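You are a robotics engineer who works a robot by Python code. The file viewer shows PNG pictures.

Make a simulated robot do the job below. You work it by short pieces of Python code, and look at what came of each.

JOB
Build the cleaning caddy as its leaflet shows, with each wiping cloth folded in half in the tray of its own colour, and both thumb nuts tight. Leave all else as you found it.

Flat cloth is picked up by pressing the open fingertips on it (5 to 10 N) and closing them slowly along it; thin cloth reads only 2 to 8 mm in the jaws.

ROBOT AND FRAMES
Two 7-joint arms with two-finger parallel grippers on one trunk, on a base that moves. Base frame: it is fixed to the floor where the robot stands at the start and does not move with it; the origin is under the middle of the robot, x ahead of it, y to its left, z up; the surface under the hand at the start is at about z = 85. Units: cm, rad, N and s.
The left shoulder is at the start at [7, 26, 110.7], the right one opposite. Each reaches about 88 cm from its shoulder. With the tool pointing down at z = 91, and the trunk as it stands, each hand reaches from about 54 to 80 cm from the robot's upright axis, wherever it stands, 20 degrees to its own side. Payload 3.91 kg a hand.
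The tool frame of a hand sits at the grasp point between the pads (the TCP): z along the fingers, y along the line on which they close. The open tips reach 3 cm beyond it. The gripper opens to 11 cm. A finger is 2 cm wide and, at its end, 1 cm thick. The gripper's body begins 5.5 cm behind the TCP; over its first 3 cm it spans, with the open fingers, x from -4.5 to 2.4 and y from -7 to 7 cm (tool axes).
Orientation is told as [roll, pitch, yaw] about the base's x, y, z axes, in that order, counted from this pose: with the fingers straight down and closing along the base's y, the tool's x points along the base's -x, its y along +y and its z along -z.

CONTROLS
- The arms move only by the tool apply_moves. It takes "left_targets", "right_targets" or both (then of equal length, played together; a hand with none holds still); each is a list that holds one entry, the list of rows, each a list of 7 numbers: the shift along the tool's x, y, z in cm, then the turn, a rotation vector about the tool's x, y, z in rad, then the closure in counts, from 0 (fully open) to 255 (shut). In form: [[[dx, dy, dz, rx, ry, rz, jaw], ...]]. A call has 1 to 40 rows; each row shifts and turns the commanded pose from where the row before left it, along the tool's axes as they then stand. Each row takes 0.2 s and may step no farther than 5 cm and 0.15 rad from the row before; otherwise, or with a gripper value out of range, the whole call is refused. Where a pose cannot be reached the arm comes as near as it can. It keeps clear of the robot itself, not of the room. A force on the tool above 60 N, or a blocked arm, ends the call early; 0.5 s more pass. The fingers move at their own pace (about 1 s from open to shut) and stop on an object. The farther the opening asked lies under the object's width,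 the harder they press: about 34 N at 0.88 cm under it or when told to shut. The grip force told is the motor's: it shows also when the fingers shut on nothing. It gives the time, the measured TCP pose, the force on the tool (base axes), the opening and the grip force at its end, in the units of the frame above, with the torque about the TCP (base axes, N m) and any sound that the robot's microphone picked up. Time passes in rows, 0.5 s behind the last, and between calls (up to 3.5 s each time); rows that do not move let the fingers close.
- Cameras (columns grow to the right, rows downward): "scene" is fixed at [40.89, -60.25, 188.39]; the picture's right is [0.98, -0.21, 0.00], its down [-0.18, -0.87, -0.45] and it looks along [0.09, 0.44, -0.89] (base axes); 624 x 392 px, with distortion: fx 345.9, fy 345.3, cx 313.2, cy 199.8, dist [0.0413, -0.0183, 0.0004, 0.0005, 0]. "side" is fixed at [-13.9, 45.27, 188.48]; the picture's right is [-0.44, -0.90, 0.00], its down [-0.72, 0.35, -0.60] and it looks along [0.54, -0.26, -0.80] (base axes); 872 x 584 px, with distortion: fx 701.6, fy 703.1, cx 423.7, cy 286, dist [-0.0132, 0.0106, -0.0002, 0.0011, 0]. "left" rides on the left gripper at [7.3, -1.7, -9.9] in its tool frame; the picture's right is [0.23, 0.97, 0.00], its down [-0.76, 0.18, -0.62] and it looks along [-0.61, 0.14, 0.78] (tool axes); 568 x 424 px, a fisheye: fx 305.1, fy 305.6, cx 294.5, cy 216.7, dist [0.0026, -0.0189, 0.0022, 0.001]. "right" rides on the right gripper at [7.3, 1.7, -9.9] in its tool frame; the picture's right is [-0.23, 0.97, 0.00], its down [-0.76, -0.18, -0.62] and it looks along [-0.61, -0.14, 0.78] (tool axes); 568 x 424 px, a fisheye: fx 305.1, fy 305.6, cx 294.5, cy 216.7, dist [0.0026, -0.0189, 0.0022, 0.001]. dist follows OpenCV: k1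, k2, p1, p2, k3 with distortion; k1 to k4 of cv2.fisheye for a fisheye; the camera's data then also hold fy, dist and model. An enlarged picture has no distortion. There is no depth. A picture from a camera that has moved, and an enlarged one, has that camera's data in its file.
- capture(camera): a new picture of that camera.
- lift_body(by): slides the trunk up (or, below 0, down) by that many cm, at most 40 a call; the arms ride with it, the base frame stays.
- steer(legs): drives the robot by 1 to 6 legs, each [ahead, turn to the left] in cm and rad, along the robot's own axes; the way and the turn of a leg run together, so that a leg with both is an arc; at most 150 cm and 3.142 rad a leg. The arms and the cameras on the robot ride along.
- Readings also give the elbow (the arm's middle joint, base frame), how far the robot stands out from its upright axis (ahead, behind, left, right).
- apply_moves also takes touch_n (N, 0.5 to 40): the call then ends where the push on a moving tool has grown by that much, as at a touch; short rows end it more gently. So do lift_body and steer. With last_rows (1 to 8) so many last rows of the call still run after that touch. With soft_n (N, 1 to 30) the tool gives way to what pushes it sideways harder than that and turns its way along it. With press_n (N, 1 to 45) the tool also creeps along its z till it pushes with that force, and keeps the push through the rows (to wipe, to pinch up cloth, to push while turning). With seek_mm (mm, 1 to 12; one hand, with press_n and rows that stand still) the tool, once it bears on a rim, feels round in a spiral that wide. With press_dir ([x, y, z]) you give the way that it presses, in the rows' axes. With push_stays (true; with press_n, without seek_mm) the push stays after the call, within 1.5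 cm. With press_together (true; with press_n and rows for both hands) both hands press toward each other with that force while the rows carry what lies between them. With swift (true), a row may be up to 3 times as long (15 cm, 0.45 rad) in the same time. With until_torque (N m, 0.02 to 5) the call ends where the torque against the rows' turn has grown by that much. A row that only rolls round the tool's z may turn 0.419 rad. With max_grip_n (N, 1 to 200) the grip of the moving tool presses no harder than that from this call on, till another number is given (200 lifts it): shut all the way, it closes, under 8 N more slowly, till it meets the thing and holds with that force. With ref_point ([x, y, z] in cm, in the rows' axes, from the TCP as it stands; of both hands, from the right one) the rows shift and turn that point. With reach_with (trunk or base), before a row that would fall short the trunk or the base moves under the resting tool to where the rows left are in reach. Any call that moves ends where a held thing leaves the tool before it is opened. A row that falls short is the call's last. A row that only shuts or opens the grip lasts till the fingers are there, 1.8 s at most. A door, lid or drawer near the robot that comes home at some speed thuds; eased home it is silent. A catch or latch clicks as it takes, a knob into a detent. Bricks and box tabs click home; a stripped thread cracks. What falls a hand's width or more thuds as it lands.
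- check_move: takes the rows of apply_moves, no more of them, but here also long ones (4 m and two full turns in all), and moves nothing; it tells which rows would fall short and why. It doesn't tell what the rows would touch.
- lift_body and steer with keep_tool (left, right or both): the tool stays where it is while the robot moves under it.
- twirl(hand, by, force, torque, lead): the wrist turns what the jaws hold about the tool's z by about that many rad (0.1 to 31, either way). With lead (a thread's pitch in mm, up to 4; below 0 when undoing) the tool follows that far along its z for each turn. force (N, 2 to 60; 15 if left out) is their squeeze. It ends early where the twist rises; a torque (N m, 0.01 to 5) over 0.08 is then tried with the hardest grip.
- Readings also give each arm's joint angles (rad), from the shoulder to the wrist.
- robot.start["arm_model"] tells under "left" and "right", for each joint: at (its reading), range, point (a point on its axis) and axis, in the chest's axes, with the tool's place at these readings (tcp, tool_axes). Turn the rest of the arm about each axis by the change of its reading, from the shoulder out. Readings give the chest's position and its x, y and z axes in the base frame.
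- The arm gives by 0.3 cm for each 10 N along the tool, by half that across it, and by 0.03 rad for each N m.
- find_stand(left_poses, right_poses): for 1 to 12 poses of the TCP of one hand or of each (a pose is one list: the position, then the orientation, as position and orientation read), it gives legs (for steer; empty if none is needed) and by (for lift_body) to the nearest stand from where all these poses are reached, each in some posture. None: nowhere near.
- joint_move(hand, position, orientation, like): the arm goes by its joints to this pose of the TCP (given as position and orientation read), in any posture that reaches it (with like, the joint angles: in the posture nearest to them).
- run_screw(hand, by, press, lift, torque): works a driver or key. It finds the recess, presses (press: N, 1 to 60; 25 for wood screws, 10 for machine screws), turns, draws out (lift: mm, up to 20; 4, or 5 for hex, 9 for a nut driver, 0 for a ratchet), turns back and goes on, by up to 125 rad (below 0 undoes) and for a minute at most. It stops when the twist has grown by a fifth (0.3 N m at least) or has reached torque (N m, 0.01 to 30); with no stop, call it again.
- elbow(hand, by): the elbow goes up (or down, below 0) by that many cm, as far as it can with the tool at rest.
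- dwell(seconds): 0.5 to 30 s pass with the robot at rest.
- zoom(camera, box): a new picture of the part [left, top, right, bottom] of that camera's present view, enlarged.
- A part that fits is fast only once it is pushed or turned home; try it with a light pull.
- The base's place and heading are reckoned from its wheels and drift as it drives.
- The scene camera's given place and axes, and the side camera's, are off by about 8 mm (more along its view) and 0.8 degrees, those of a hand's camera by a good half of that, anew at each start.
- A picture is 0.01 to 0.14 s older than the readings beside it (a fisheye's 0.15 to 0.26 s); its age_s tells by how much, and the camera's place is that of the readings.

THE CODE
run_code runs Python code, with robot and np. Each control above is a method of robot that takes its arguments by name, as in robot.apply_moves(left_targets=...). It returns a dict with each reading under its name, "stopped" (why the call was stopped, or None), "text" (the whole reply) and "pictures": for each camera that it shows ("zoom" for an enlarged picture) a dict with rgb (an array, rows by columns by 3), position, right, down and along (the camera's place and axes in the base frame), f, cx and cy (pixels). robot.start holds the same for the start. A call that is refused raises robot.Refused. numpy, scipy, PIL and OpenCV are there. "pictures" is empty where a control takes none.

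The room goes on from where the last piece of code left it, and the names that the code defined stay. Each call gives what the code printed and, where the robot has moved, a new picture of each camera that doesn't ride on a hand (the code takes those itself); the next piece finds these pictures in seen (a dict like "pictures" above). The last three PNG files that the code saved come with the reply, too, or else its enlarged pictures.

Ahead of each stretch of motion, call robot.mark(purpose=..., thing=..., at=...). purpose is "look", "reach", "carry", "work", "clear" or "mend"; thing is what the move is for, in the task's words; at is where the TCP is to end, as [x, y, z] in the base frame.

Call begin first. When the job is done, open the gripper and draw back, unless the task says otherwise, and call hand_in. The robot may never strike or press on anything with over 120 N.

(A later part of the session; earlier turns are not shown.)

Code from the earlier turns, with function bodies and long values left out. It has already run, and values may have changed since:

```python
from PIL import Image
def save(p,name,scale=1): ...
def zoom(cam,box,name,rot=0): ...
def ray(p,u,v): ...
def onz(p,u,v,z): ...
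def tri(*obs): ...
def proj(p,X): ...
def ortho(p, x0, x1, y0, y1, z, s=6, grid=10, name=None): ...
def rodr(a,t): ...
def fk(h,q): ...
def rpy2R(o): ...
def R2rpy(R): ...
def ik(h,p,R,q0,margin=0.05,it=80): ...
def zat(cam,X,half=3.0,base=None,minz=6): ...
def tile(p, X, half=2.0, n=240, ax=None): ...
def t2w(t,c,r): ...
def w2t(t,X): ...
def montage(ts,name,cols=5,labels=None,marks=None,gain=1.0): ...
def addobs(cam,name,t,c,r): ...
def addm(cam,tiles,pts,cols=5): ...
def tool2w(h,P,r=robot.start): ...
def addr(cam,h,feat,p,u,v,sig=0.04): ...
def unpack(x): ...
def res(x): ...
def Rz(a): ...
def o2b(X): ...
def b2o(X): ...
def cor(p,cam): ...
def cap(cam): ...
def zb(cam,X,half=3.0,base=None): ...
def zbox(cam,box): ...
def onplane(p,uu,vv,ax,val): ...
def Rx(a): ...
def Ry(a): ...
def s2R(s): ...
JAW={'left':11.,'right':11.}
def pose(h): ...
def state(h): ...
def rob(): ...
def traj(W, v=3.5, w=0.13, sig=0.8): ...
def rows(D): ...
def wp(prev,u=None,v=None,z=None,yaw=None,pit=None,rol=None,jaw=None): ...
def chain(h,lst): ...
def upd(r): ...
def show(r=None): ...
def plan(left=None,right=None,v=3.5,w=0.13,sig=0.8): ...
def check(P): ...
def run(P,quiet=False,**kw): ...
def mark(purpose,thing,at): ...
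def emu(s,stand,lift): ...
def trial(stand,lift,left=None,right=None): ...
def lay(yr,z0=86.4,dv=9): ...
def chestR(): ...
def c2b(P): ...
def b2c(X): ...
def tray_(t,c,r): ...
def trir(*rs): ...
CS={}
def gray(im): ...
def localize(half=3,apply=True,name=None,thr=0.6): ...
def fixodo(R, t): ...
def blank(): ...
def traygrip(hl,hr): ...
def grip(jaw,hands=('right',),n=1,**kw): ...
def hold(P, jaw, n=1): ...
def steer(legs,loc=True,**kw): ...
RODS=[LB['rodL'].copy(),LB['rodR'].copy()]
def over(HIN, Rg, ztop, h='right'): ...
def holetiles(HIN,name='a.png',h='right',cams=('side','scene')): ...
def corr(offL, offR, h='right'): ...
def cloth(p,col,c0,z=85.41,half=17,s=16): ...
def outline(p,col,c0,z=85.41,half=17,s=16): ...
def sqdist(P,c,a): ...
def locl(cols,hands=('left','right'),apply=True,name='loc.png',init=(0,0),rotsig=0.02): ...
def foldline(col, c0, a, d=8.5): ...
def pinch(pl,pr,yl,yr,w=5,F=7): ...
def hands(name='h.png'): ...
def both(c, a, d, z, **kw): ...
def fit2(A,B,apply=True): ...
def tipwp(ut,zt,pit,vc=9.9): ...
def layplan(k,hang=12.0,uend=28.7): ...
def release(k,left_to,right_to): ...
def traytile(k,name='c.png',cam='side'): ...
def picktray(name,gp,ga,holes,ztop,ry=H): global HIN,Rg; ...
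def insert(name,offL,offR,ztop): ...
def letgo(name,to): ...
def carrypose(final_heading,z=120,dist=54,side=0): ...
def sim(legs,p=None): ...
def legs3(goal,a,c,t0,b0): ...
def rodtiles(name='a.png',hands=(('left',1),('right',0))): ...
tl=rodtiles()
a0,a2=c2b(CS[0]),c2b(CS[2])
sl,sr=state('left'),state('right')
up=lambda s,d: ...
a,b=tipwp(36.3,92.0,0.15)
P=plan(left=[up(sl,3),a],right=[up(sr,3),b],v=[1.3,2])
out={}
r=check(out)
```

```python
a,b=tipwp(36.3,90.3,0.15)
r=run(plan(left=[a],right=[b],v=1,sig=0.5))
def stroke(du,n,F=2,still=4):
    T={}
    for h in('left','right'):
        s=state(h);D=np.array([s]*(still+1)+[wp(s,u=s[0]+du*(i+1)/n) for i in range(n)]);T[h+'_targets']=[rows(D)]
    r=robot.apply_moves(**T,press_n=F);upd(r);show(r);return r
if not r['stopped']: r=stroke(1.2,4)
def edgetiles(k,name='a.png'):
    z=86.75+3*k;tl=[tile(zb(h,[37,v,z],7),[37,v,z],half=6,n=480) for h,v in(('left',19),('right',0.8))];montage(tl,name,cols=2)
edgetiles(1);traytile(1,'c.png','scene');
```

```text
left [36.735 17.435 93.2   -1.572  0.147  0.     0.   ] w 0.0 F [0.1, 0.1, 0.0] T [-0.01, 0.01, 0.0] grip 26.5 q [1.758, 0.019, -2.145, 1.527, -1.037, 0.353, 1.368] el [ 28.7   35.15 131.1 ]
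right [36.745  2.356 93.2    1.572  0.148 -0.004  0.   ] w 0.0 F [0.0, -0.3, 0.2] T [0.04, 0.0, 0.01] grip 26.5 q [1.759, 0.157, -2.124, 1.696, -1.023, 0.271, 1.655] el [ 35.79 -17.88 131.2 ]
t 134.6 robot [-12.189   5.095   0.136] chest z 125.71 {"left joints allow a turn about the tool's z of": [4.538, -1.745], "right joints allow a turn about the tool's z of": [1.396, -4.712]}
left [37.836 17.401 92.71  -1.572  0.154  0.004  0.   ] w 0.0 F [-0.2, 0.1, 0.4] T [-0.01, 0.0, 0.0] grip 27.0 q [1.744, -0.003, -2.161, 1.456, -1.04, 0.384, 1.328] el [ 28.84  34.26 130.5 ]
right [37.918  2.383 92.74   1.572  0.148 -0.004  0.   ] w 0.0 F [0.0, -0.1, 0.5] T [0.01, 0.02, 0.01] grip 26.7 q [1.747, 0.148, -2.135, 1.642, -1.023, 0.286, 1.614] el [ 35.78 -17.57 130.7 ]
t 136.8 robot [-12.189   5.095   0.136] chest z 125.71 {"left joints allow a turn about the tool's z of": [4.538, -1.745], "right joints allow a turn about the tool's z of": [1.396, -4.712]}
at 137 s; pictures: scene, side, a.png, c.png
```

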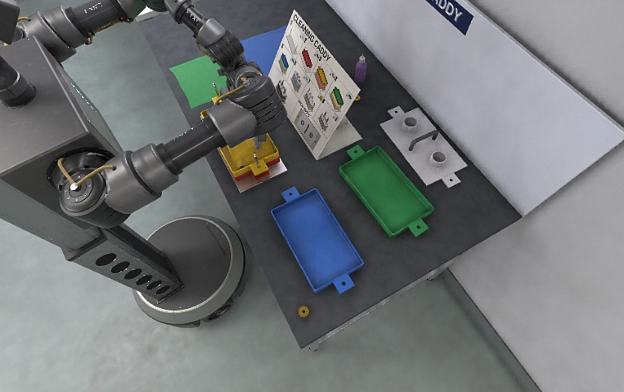

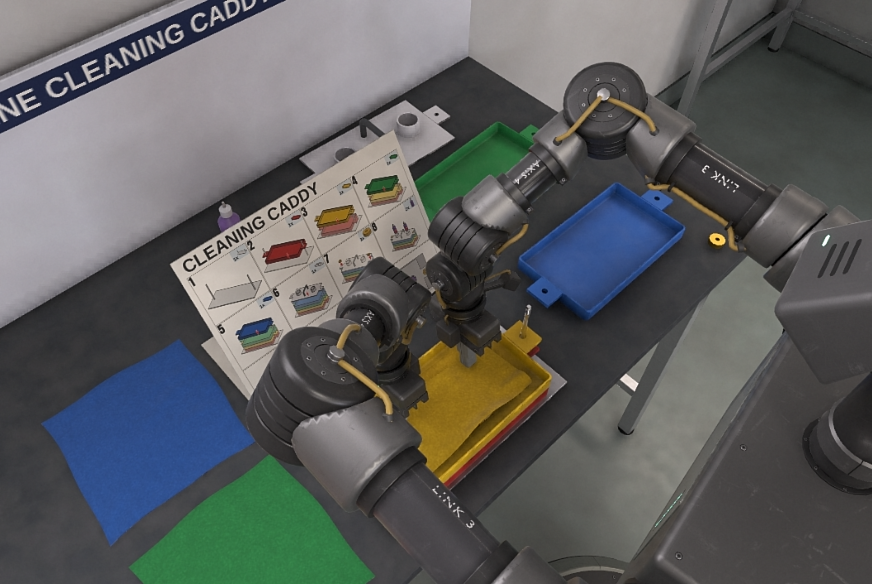

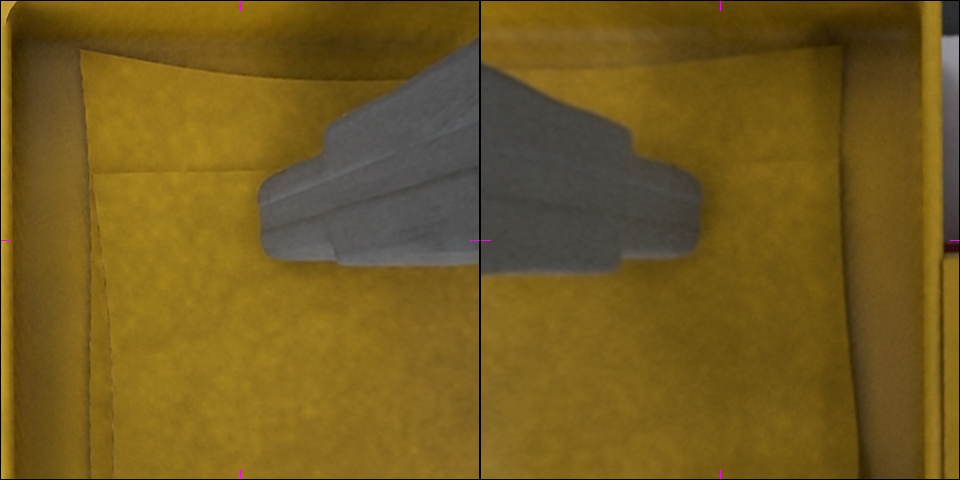

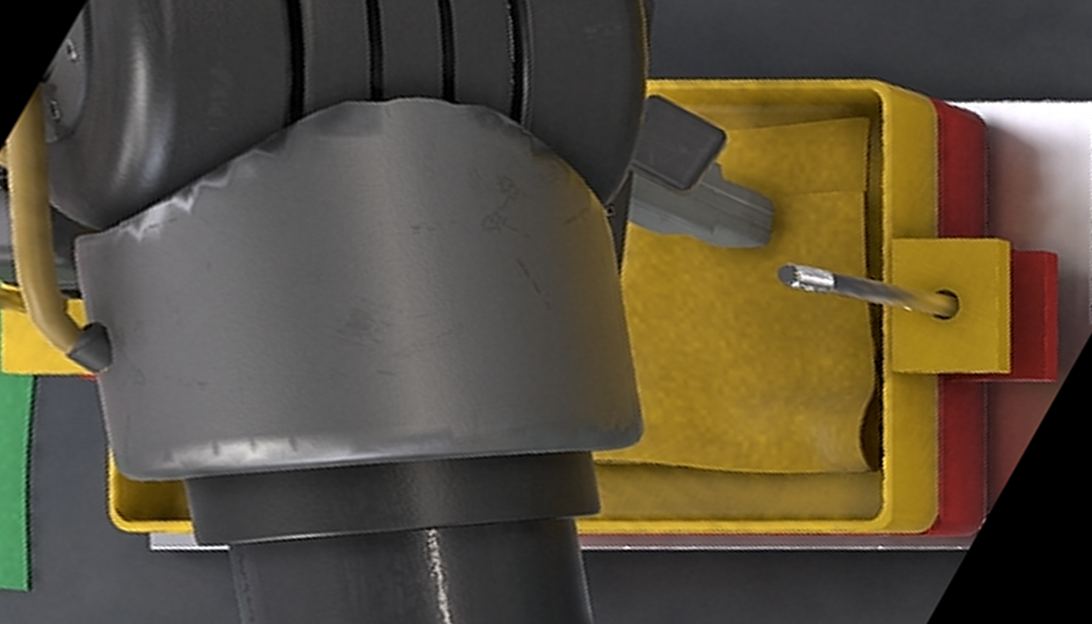

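```python
DH=8.0
a0,b0=tipwp(37.3,92.0,0.1);a,b=tipwp(29.2,92.3,-0.07)
P=plan(left=[a0,{**a,'jaw':2.6}],right=[b0,{**b,'jaw':2.6}],v=[1.2,2.2]);r=check(P)
if 'every row' in r['text']:
    mark('mend','yellow wiping cloth',P['right'][-1]);run(P)
hands();traytile(1,'c.png','scene')
z=89.9;tl=[tile(zb(h,[29,v,z],7),[29,v,z],half=6,n=480) for h,v in(('left',19),('right',0.8))];montage(tl,'a.png',cols=2)
```

```text
9 rows: every row is in reach
left [29.038 17.874 95.24  -1.565 -0.075 -0.005  2.6  ] w 2.49 F [-0.1, 0.4, 0.1] T [-0.04, -0.01, -0.01] grip 0.1 q [1.822, 0.105, -2.073, 2.051, -1.045, -0.059, 1.756] el [ 27.86  38.14 133.7 ]
right [28.999  1.95  95.25   1.564 -0.066 -0.     2.6  ] w 2.49 F [0.1, 0.1, -0.3] T [-0.02, 0.01, 0.0] grip 0.0 q [1.824, 0.122, -2.072, 2.143, -1.075, -0.087, 2.091] el [ 35.26 -16.56 133.7 ]
t 138.9 robot [-12.189   5.095   0.136] chest z 125.71 {"left joints allow a turn about the tool's z of": [4.887, -1.222], "right joints allow a turn about the tool's z of": [0.873, -5.061]}
at 139 s; pictures: scene, side, h.png, c.png, a.png
```

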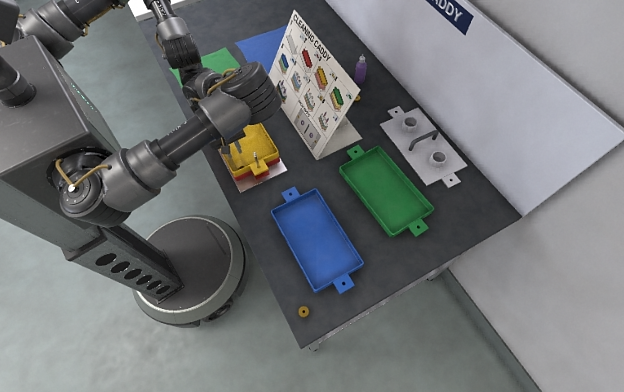

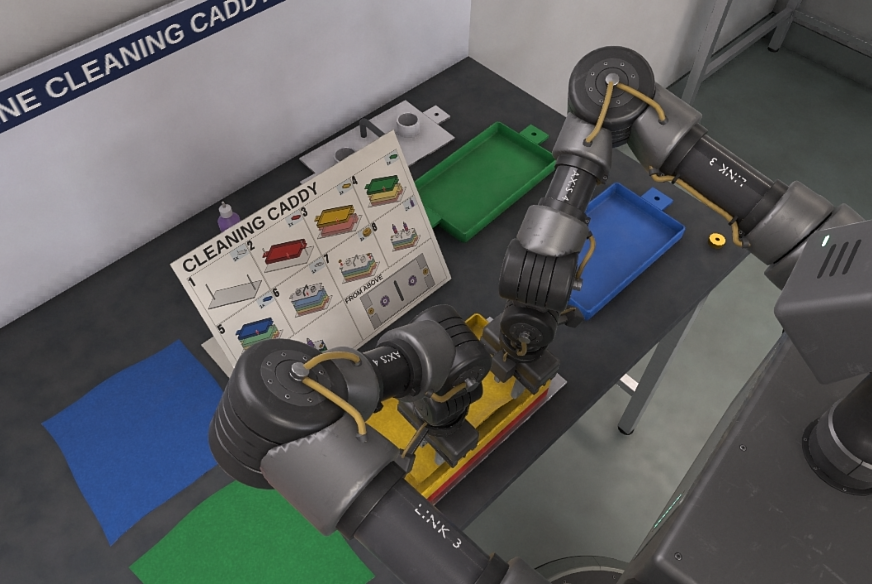

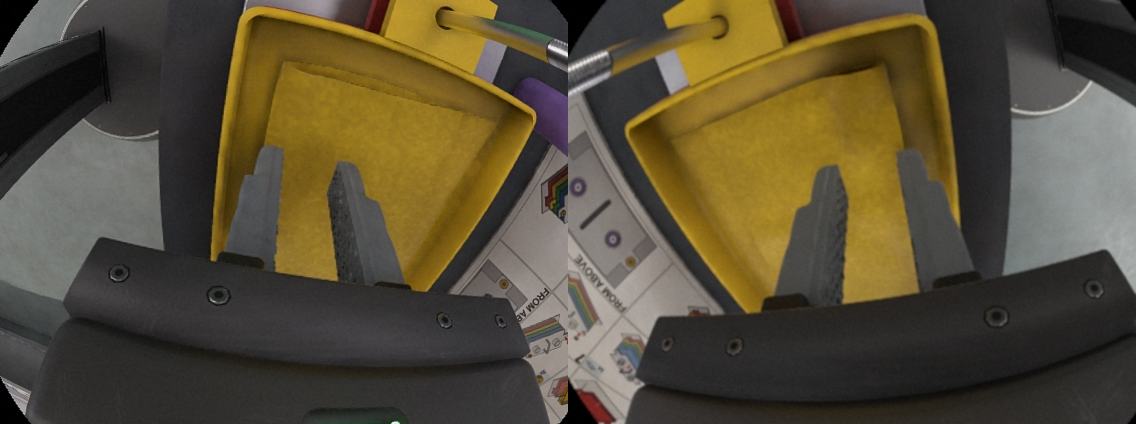

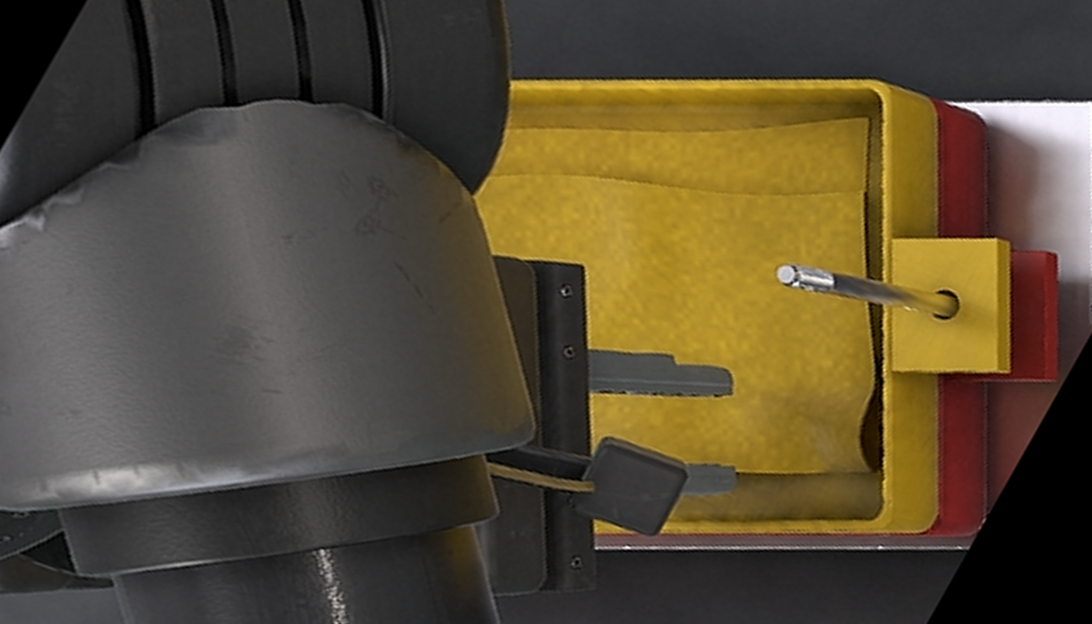

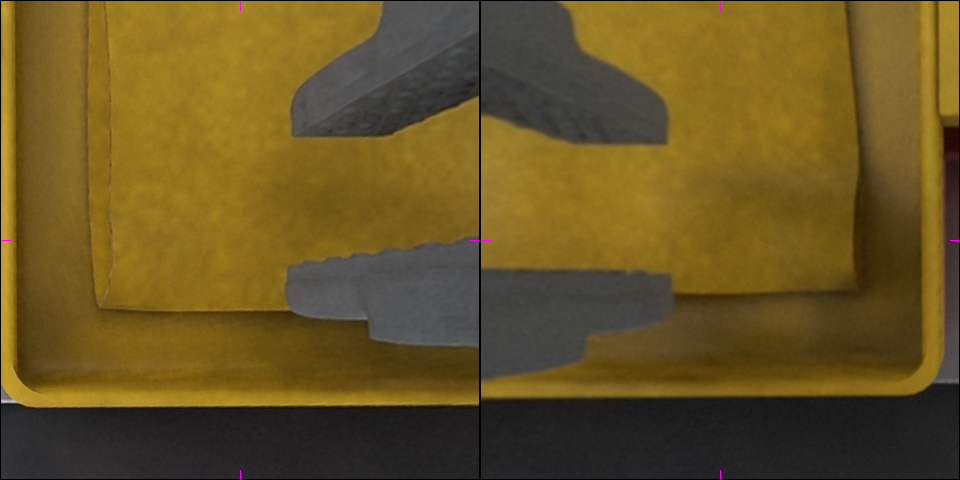

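```python
def pinch2(w,F=6,n=6,still=5):
    c=int(round(255*(1-w/11)));rw=[[0,0,0,0,0,0,c]]*still+[[0,0,0,0,0,0,int(x)] for x in np.linspace(c,255,n+1)[1:]]+[[0,0,0,0,0,0,255]]
    r=robot.apply_moves(left_targets=[rw],right_targets=[rw],press_n=F);upd(r);JAW['left']=JAW['right']=0;show(r);return r
a,_=tipwp(28.25,90.0,-0.03);_,b=tipwp(28.6,90.0,-0.03)
r=run(plan(left=[{**a,'z':95.2},a],right=[{**b,'z':95.2},b],v=[0.6,0.5],sig=0.4),touch_n=3)
if not r['stopped']: r=pinch2(2.6)
a=zbox('left',[200,40,490,240]);b=zbox('right',[110,40,400,240])
Image.fromarray(np.hstack([a['rgb'],b['rgb']])).save('h.png');traytile(1,'c.png','scene');
```

```text
left [28.143 17.864 93.    -1.571 -0.03   0.003  2.6  ] w 2.49 F [-0.2, 0.0, 0.1] T [0.01, -0.03, -0.01] grip 0.1 q [1.77, 0.094, -2.093, 2.023, -1.044, -0.058, 1.733] el [ 28.28  37.8  131.7 ]
right [28.533  1.836 93.01   1.571 -0.033  0.003  2.6  ] w 2.49 F [0.0, 0.1, -0.2] T [-0.02, 0.0, 0.01] grip 0.0 q [1.766, 0.127, -2.091, 2.114, -1.059, -0.108, 2.051] el [ 35.64 -16.68 131.61]
t 140.8 robot [-12.189   5.095   0.136] chest z 125.71 {"left joints allow a turn about the tool's z of": [4.712, -1.222], "right joints allow a turn about the tool's z of": [0.873, -5.061]}
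left [28.06  17.901 92.49  -1.576 -0.031 -0.004  0.   ] w 0.22 F [0.0, -1.0, 5.4] T [-0.05, -0.01, 0.0] grip 33.6 q [1.754, 0.099, -2.096, 2.018, -1.038, -0.073, 1.717] el [ 28.34  37.99 131.1 ]
right [28.447  1.894 92.52   1.573 -0.042  0.004  0.   ] w 0.76 F [-0.6, 1.3, 5.9] T [0.0, 0.03, 0.01] grip 15.4 q [1.752, 0.122, -2.094, 2.108, -1.061, -0.126, 2.047] el [ 35.68 -16.59 131.  ]
t 149.0 robot [-12.189   5.095   0.136] chest z 125.71 {'left_mean force': [-0.03, -0.44, 5.2], 'right_mean force': [-0.42, 1.0, 5.4], "left joints allow a turn about the tool's z of": [4.712, -1.222], "right joints allow a turn about the tool's z of": [0.873, -5.061]}
at 149 s; pictures: scene, side, h.png, c.png
```

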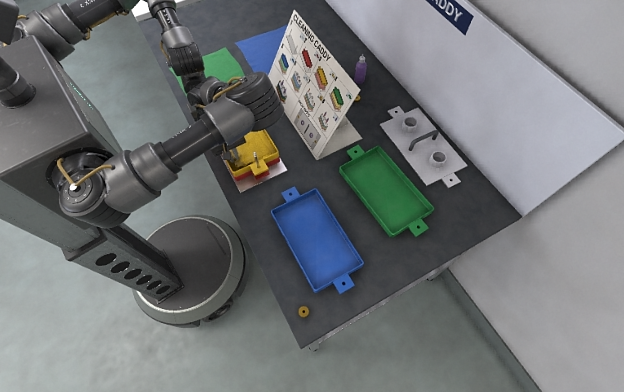

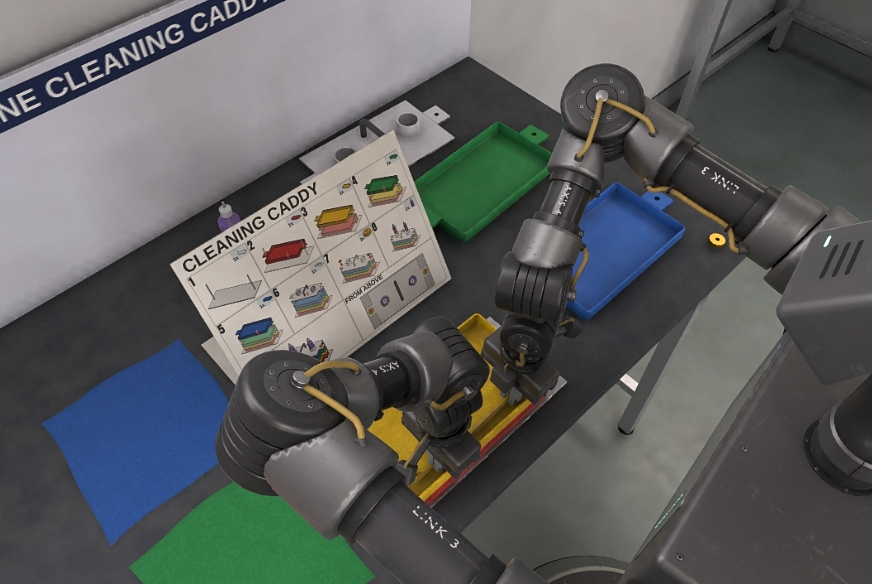

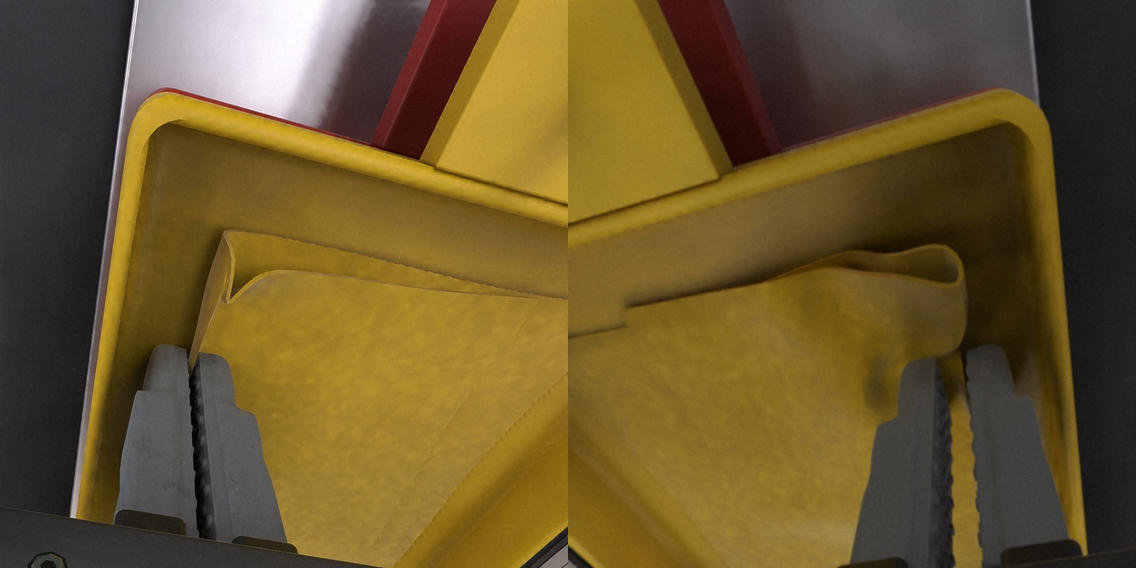

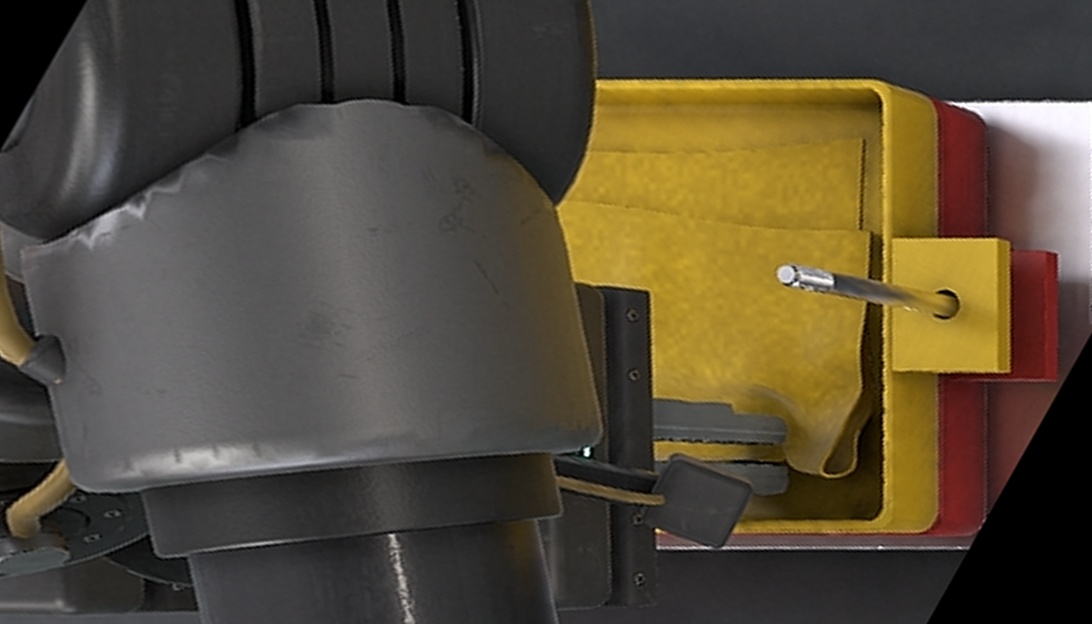

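```python
z0=89.5
def tips2(u,h,pit,dl=-0.15,dr=0.15):
    return tipwp(u+dl,z0+h,pit)[0],tipwp(u+dr,z0+h,pit)[1]
W=[tips2(*x) for x in((28.9,2.5,-0.03),(31.5,7,0),(35,9.7,0),(38,11.2,0),(40.3,11.8,0))]
P=plan(left=[w[0] for w in W],right=[w[1] for w in W],v=[0.8,1.1,1.1,1.0,0.8]);P={h:np.vstack([D[:1],D[:1],D]) for h,D in P.items()};r=check(P)
if 'every row' in r['text']:
    mark('mend','yellow wiping cloth',P['right'][-1]);run(P)
a=zbox('left',[190,0,430,230]);b=zbox('right',[170,0,410,230])
Image.fromarray(np.hstack([a['rgb'],b['rgb']])).save('h.png');zoom('scene',[205,85,305,185],'b.png');zoom('side',[400,270,560,420],'c.png');
```

```text
23 rows: every row is in reach
left [ 40.24   17.866 104.     -1.567   0.002   0.01    0.   ] w 0.2 F [0.0, 0.2, 0.0] T [-0.02, -0.03, -0.01] grip 33.9 q [1.955, 0.056, -2.054, 1.566, -1.124, 0.386, 1.37] el [ 26.69  36.1  138.6 ]
right [ 40.616   1.925 103.91    1.574   0.003  -0.      0.   ] w 0.2 F [0.0, -0.3, 0.1] T [0.04, -0.01, 0.02] grip 33.2 q [1.963, 0.199, -2.044, 1.735, -1.126, 0.321, 1.648] el [ 33.88 -19.59 138.8 ]
t 154.0 robot [-12.189   5.095   0.136] chest z 125.72 {"left joints allow a turn about the tool's z of": [4.538, -1.745], "right joints allow a turn about the tool's z of": [1.396, -4.712]}
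at 155 s; pictures: scene, side, h.png, b.png, c.png
```

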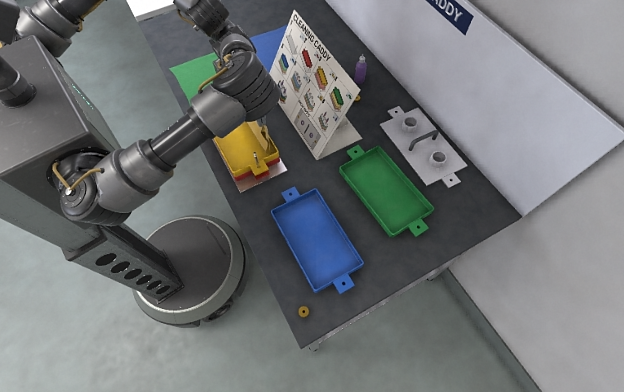

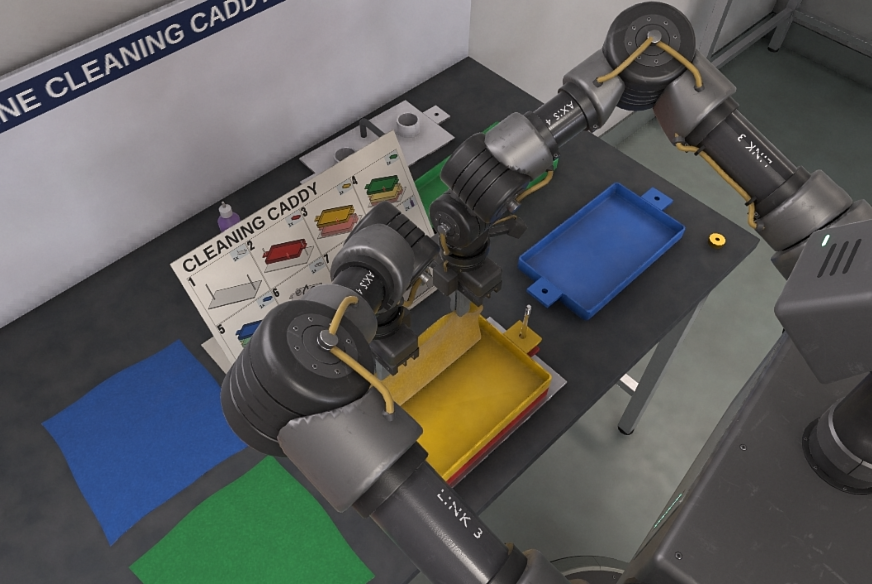

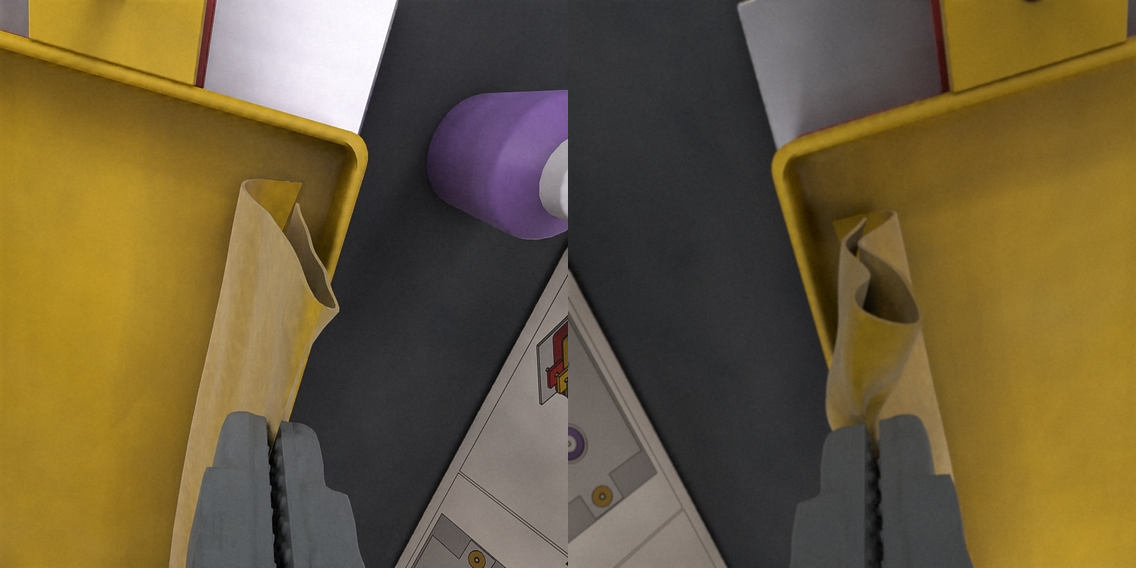

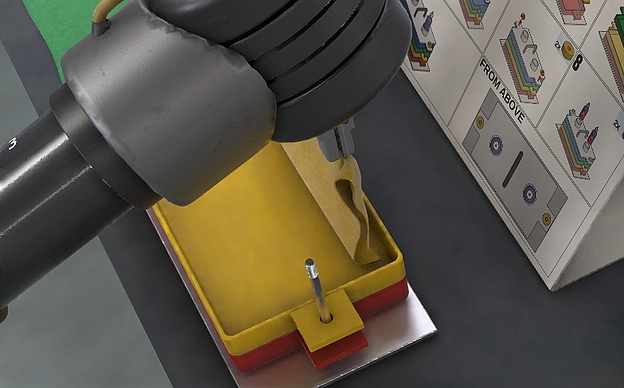

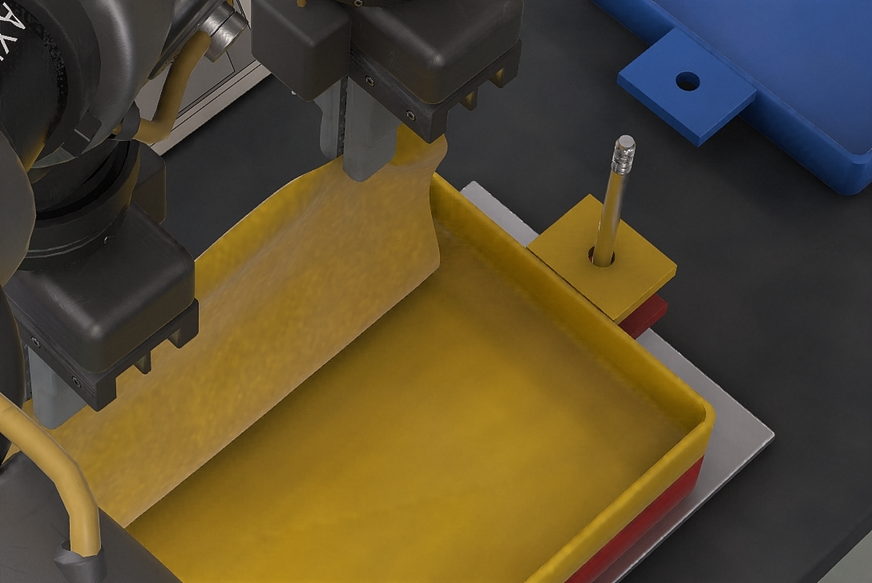

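```python
zs=zb('scene',[40,-2,91],3);save(zs,'b.png',1.5)
print('right long',onz(b,266,221,89.6),'left long',onz(a,302,182,89.6))
for z in(89.7,90.5,91.5): print(z,'right short',onz(b,299,217,z),'left short',onz(a,298,203,z))
Image.fromarray(np.hstack([zb('left',[40,22,90],2)['rgb'],zb('right',[40,-2.3,90],2)['rgb']])).save('h.png')
```

```text
right long [41.45 -1.91 89.6 ] left long [40.81 23.28 89.6 ]
89.7 right short [40.21 -1.77 89.7 ] left short [40.85 22.6  89.7 ]
90.5 right short [40.19 -1.89 90.5 ] left short [40.76 22.68 90.5 ]
91.5 right short [40.16 -2.03 91.5 ] left short [40.65 22.78 91.5 ]
at 155 s; pictures: b.png, h.png
```

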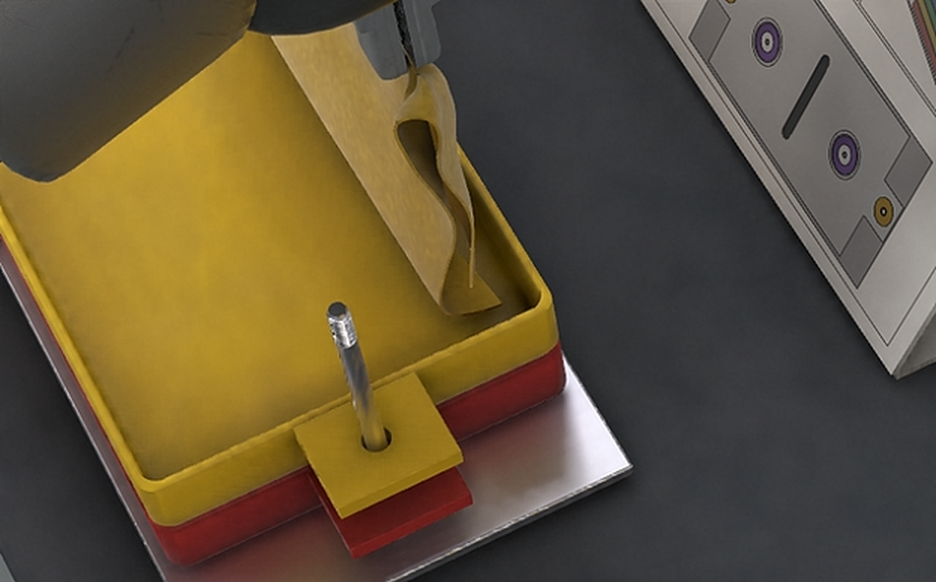

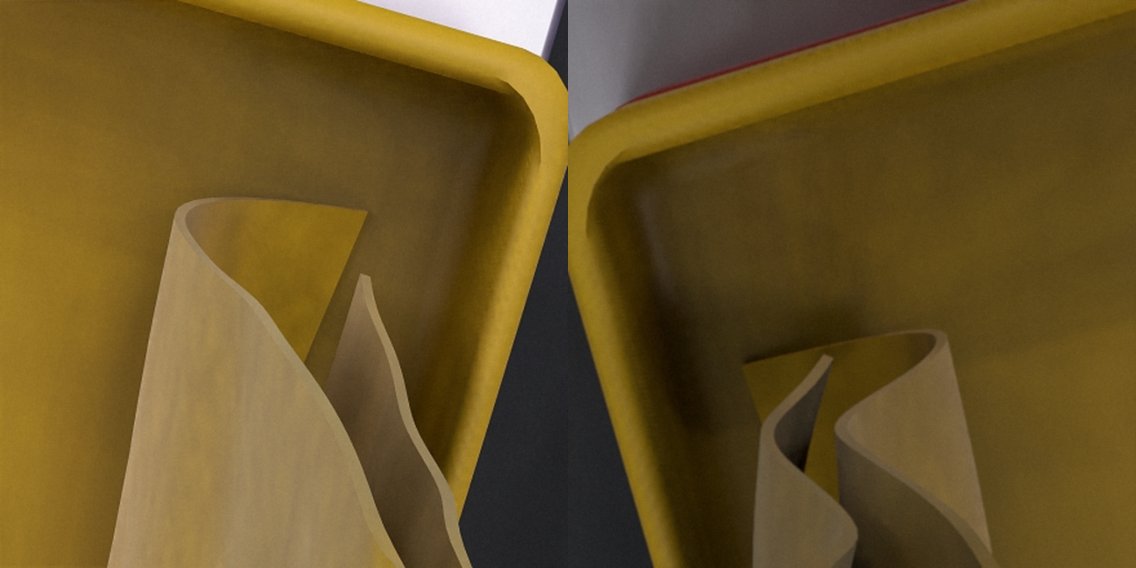

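```python
x,e=tri((b,299,217),(zs,471/1.5,287/1.5));print('short',x,e,'long',tri((b,266,221),(zs,502/1.5,303/1.5)))
hs=float(np.clip(x[2]-89.7,0.2,1.6));ht=state('right')[2]-3-z0-hs;print('touch down at h',ht)
sl,sr=state('left'),state('right');ul,ur=sl[0],sr[0]+0.9
seq=[(0,ht+0.1,0),(-0.5,ht-0.9,0),(-2.4,ht-2.8,-0.08),(-5.4,ht-5.8,-0.18),(-(ht-2.9),2.8,-0.28),(-(ht-1.7),1.5,-0.33)]
P=plan(left=[tipwp(ul+d,z0+h,p)[0] for d,h,p in seq],right=[tipwp(ur+d,z0+h,p)[1] for d,h,p in seq],v=[0.5,0.5,0.8,0.9,0.9,0.6],sig=0.6);r=check(P)
if 'every row' in r['text']:
    mark('mend','yellow wiping cloth',P['right'][-1]);run(P)
a=zbox('left',[200,40,490,240]);b=zbox('right',[110,40,400,240])
Image.fromarray(np.hstack([a['rgb'],b['rgb']])).save('h.png');traytile(1,'c.png','scene');edgetiles(1)
```

```text
short [40.14 -2.   91.33] 0.025228204610491523 long (array([41.36, -1.84, 89.25]), np.float64(0.12911955994716892))
touch down at h 9.809999999999969
22 rows: every row is in reach
left [31.176 17.836 93.85  -1.573 -0.326 -0.003  0.   ] w 0.2 F [-0.3, 0.1, -0.3] T [-0.01, -0.04, -0.02] grip 34.1 q [1.798, 0.052, -2.138, 2.108, -1.065, -0.386, 1.852] el [ 28.33  36.31 132.7 ]
right [32.397  1.879 93.91   1.57  -0.321 -0.005  0.   ] w 0.2 F [0.3, 0.6, 0.4] T [-0.09, 0.1, -0.01] grip 34.0 q [1.801, 0.038, -2.143, 2.147, -1.162, -0.354, 2.19] el [ 35.   -13.43 132.81]
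t 159.3 robot [-12.189   5.095   0.136] chest z 125.8 {"left joints allow a turn about the tool's z of": [4.887, -1.047], "right joints allow a turn about the tool's z of": [0.698, -5.236]}
at 159 s; pictures: scene, side, h.png, c.png, a.png
```

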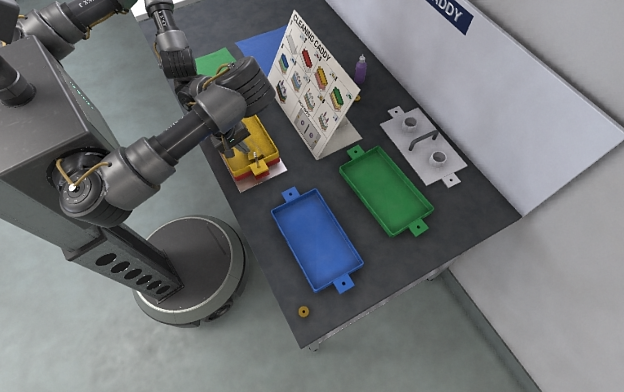

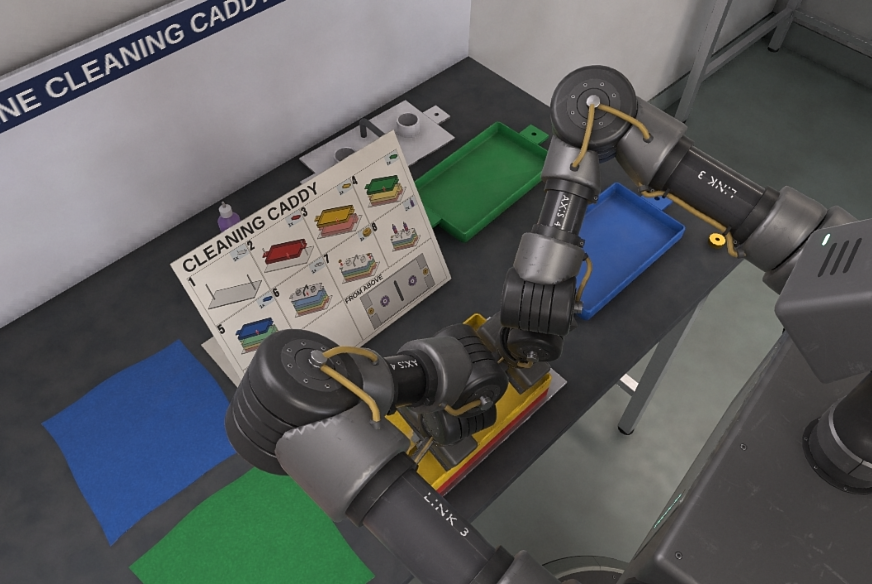

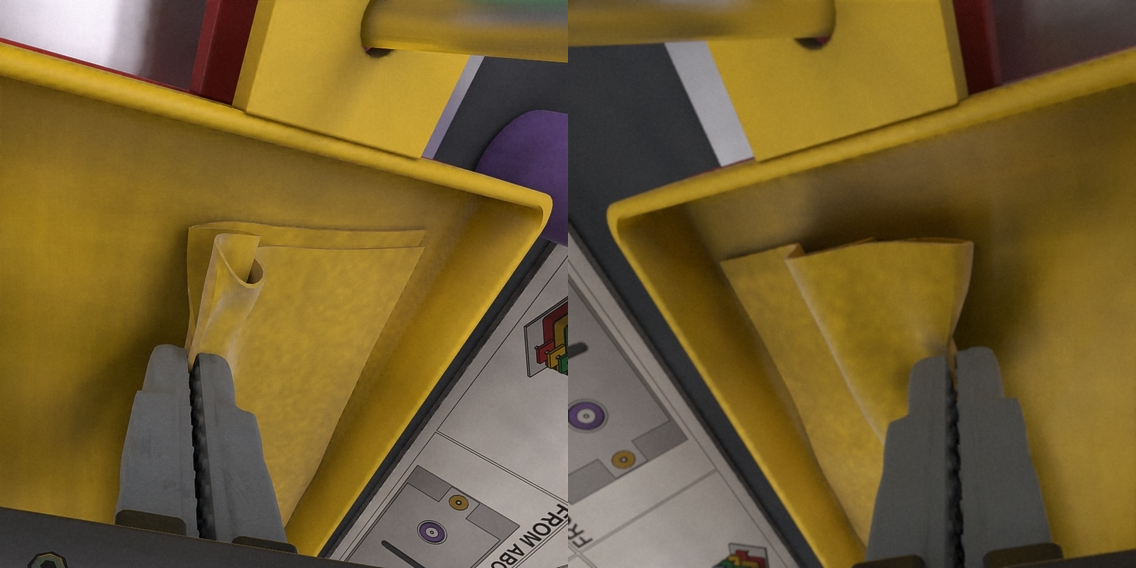

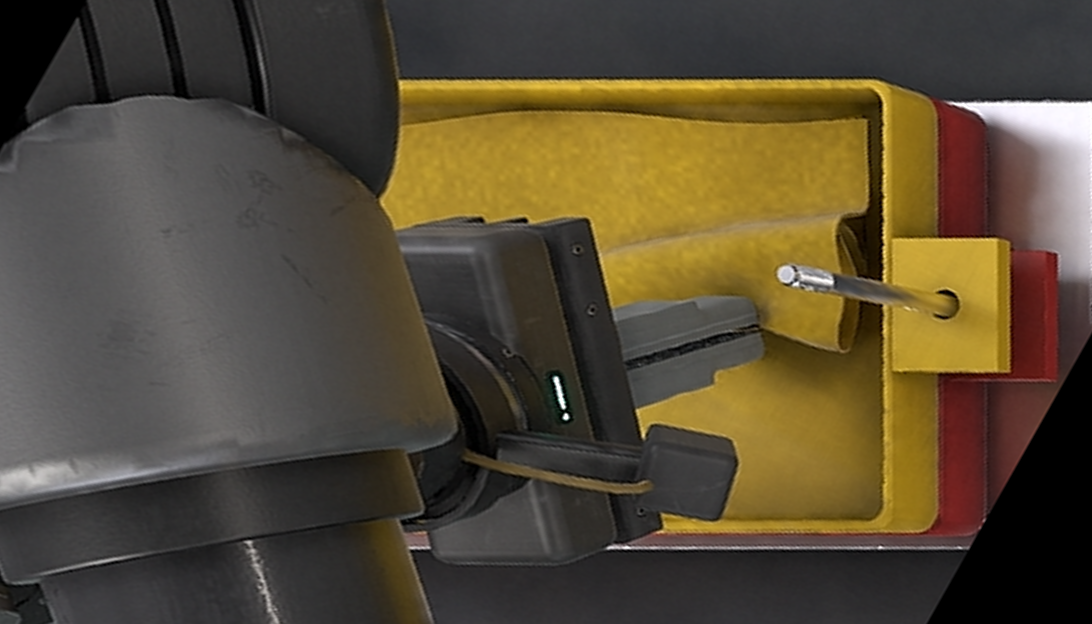

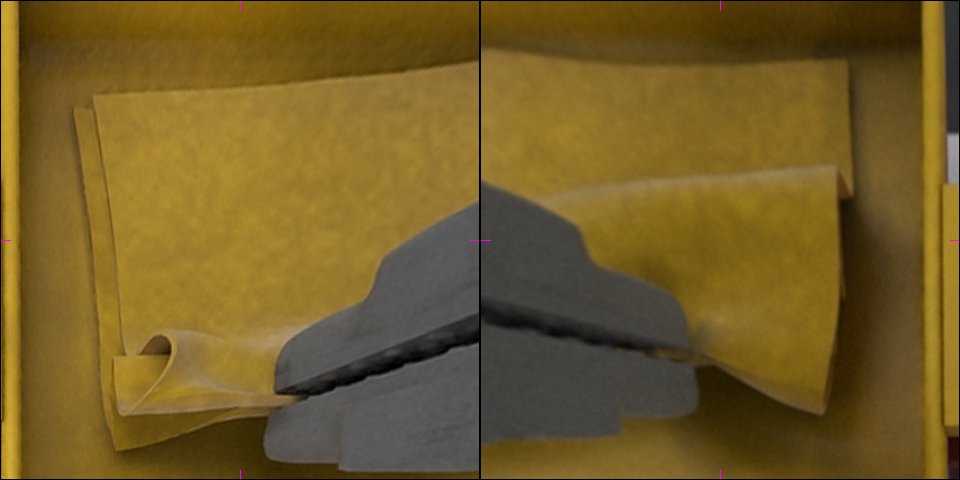

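```python
EL,ER=40.6,41.3
def layE(seq,v=0.7):
    return plan(left=[tipwp(EL-d,z0+h,p)[0] for d,h,p in seq],right=[tipwp(ER-d,z0+h,p)[1] for d,h,p in seq],v=v,sig=0.6)
def ends():
    a=zbox('left',[200,20,490,240]);b=zbox('right',[110,20,400,240]);Image.fromarray(np.hstack([a['rgb'],b['rgb']])).save('h.png')
P=layE([(8.3,6.0,-0.33)]);mark('mend','yellow wiping cloth',P['right'][-1]);run(P)
ends();traytile(1,'c.png','scene');save(zb('scene',[37,-2,91],4),'b.png',1.5)
```

```text
left [31.27  17.932 98.33  -1.566 -0.335  0.002  0.   ] w 0.2 F [-0.5, 0.1, -0.4] T [-0.02, -0.05, -0.02] grip 33.8 q [1.899, 0.072, -2.073, 2.164, -1.105, -0.295, 1.901] el [ 27.31  36.74 136.5 ]
right [31.941  1.898 98.38   1.569 -0.333  0.005  0.   ] w 0.2 F [0.1, 0.8, 0.1] T [-0.11, 0.06, -0.02] grip 34.2 q [1.915, 0.051, -2.087, 2.229, -1.178, -0.276, 2.25] el [ 33.99 -13.96 137.  ]
t 161.5 robot [-12.189   5.095   0.136] chest z 125.66 {"left joints allow a turn about the tool's z of": [4.887, -1.047], "right joints allow a turn about the tool's z of": [0.698, -5.236]}
at 162 s; pictures: scene, side, h.png, c.png, b.png
```

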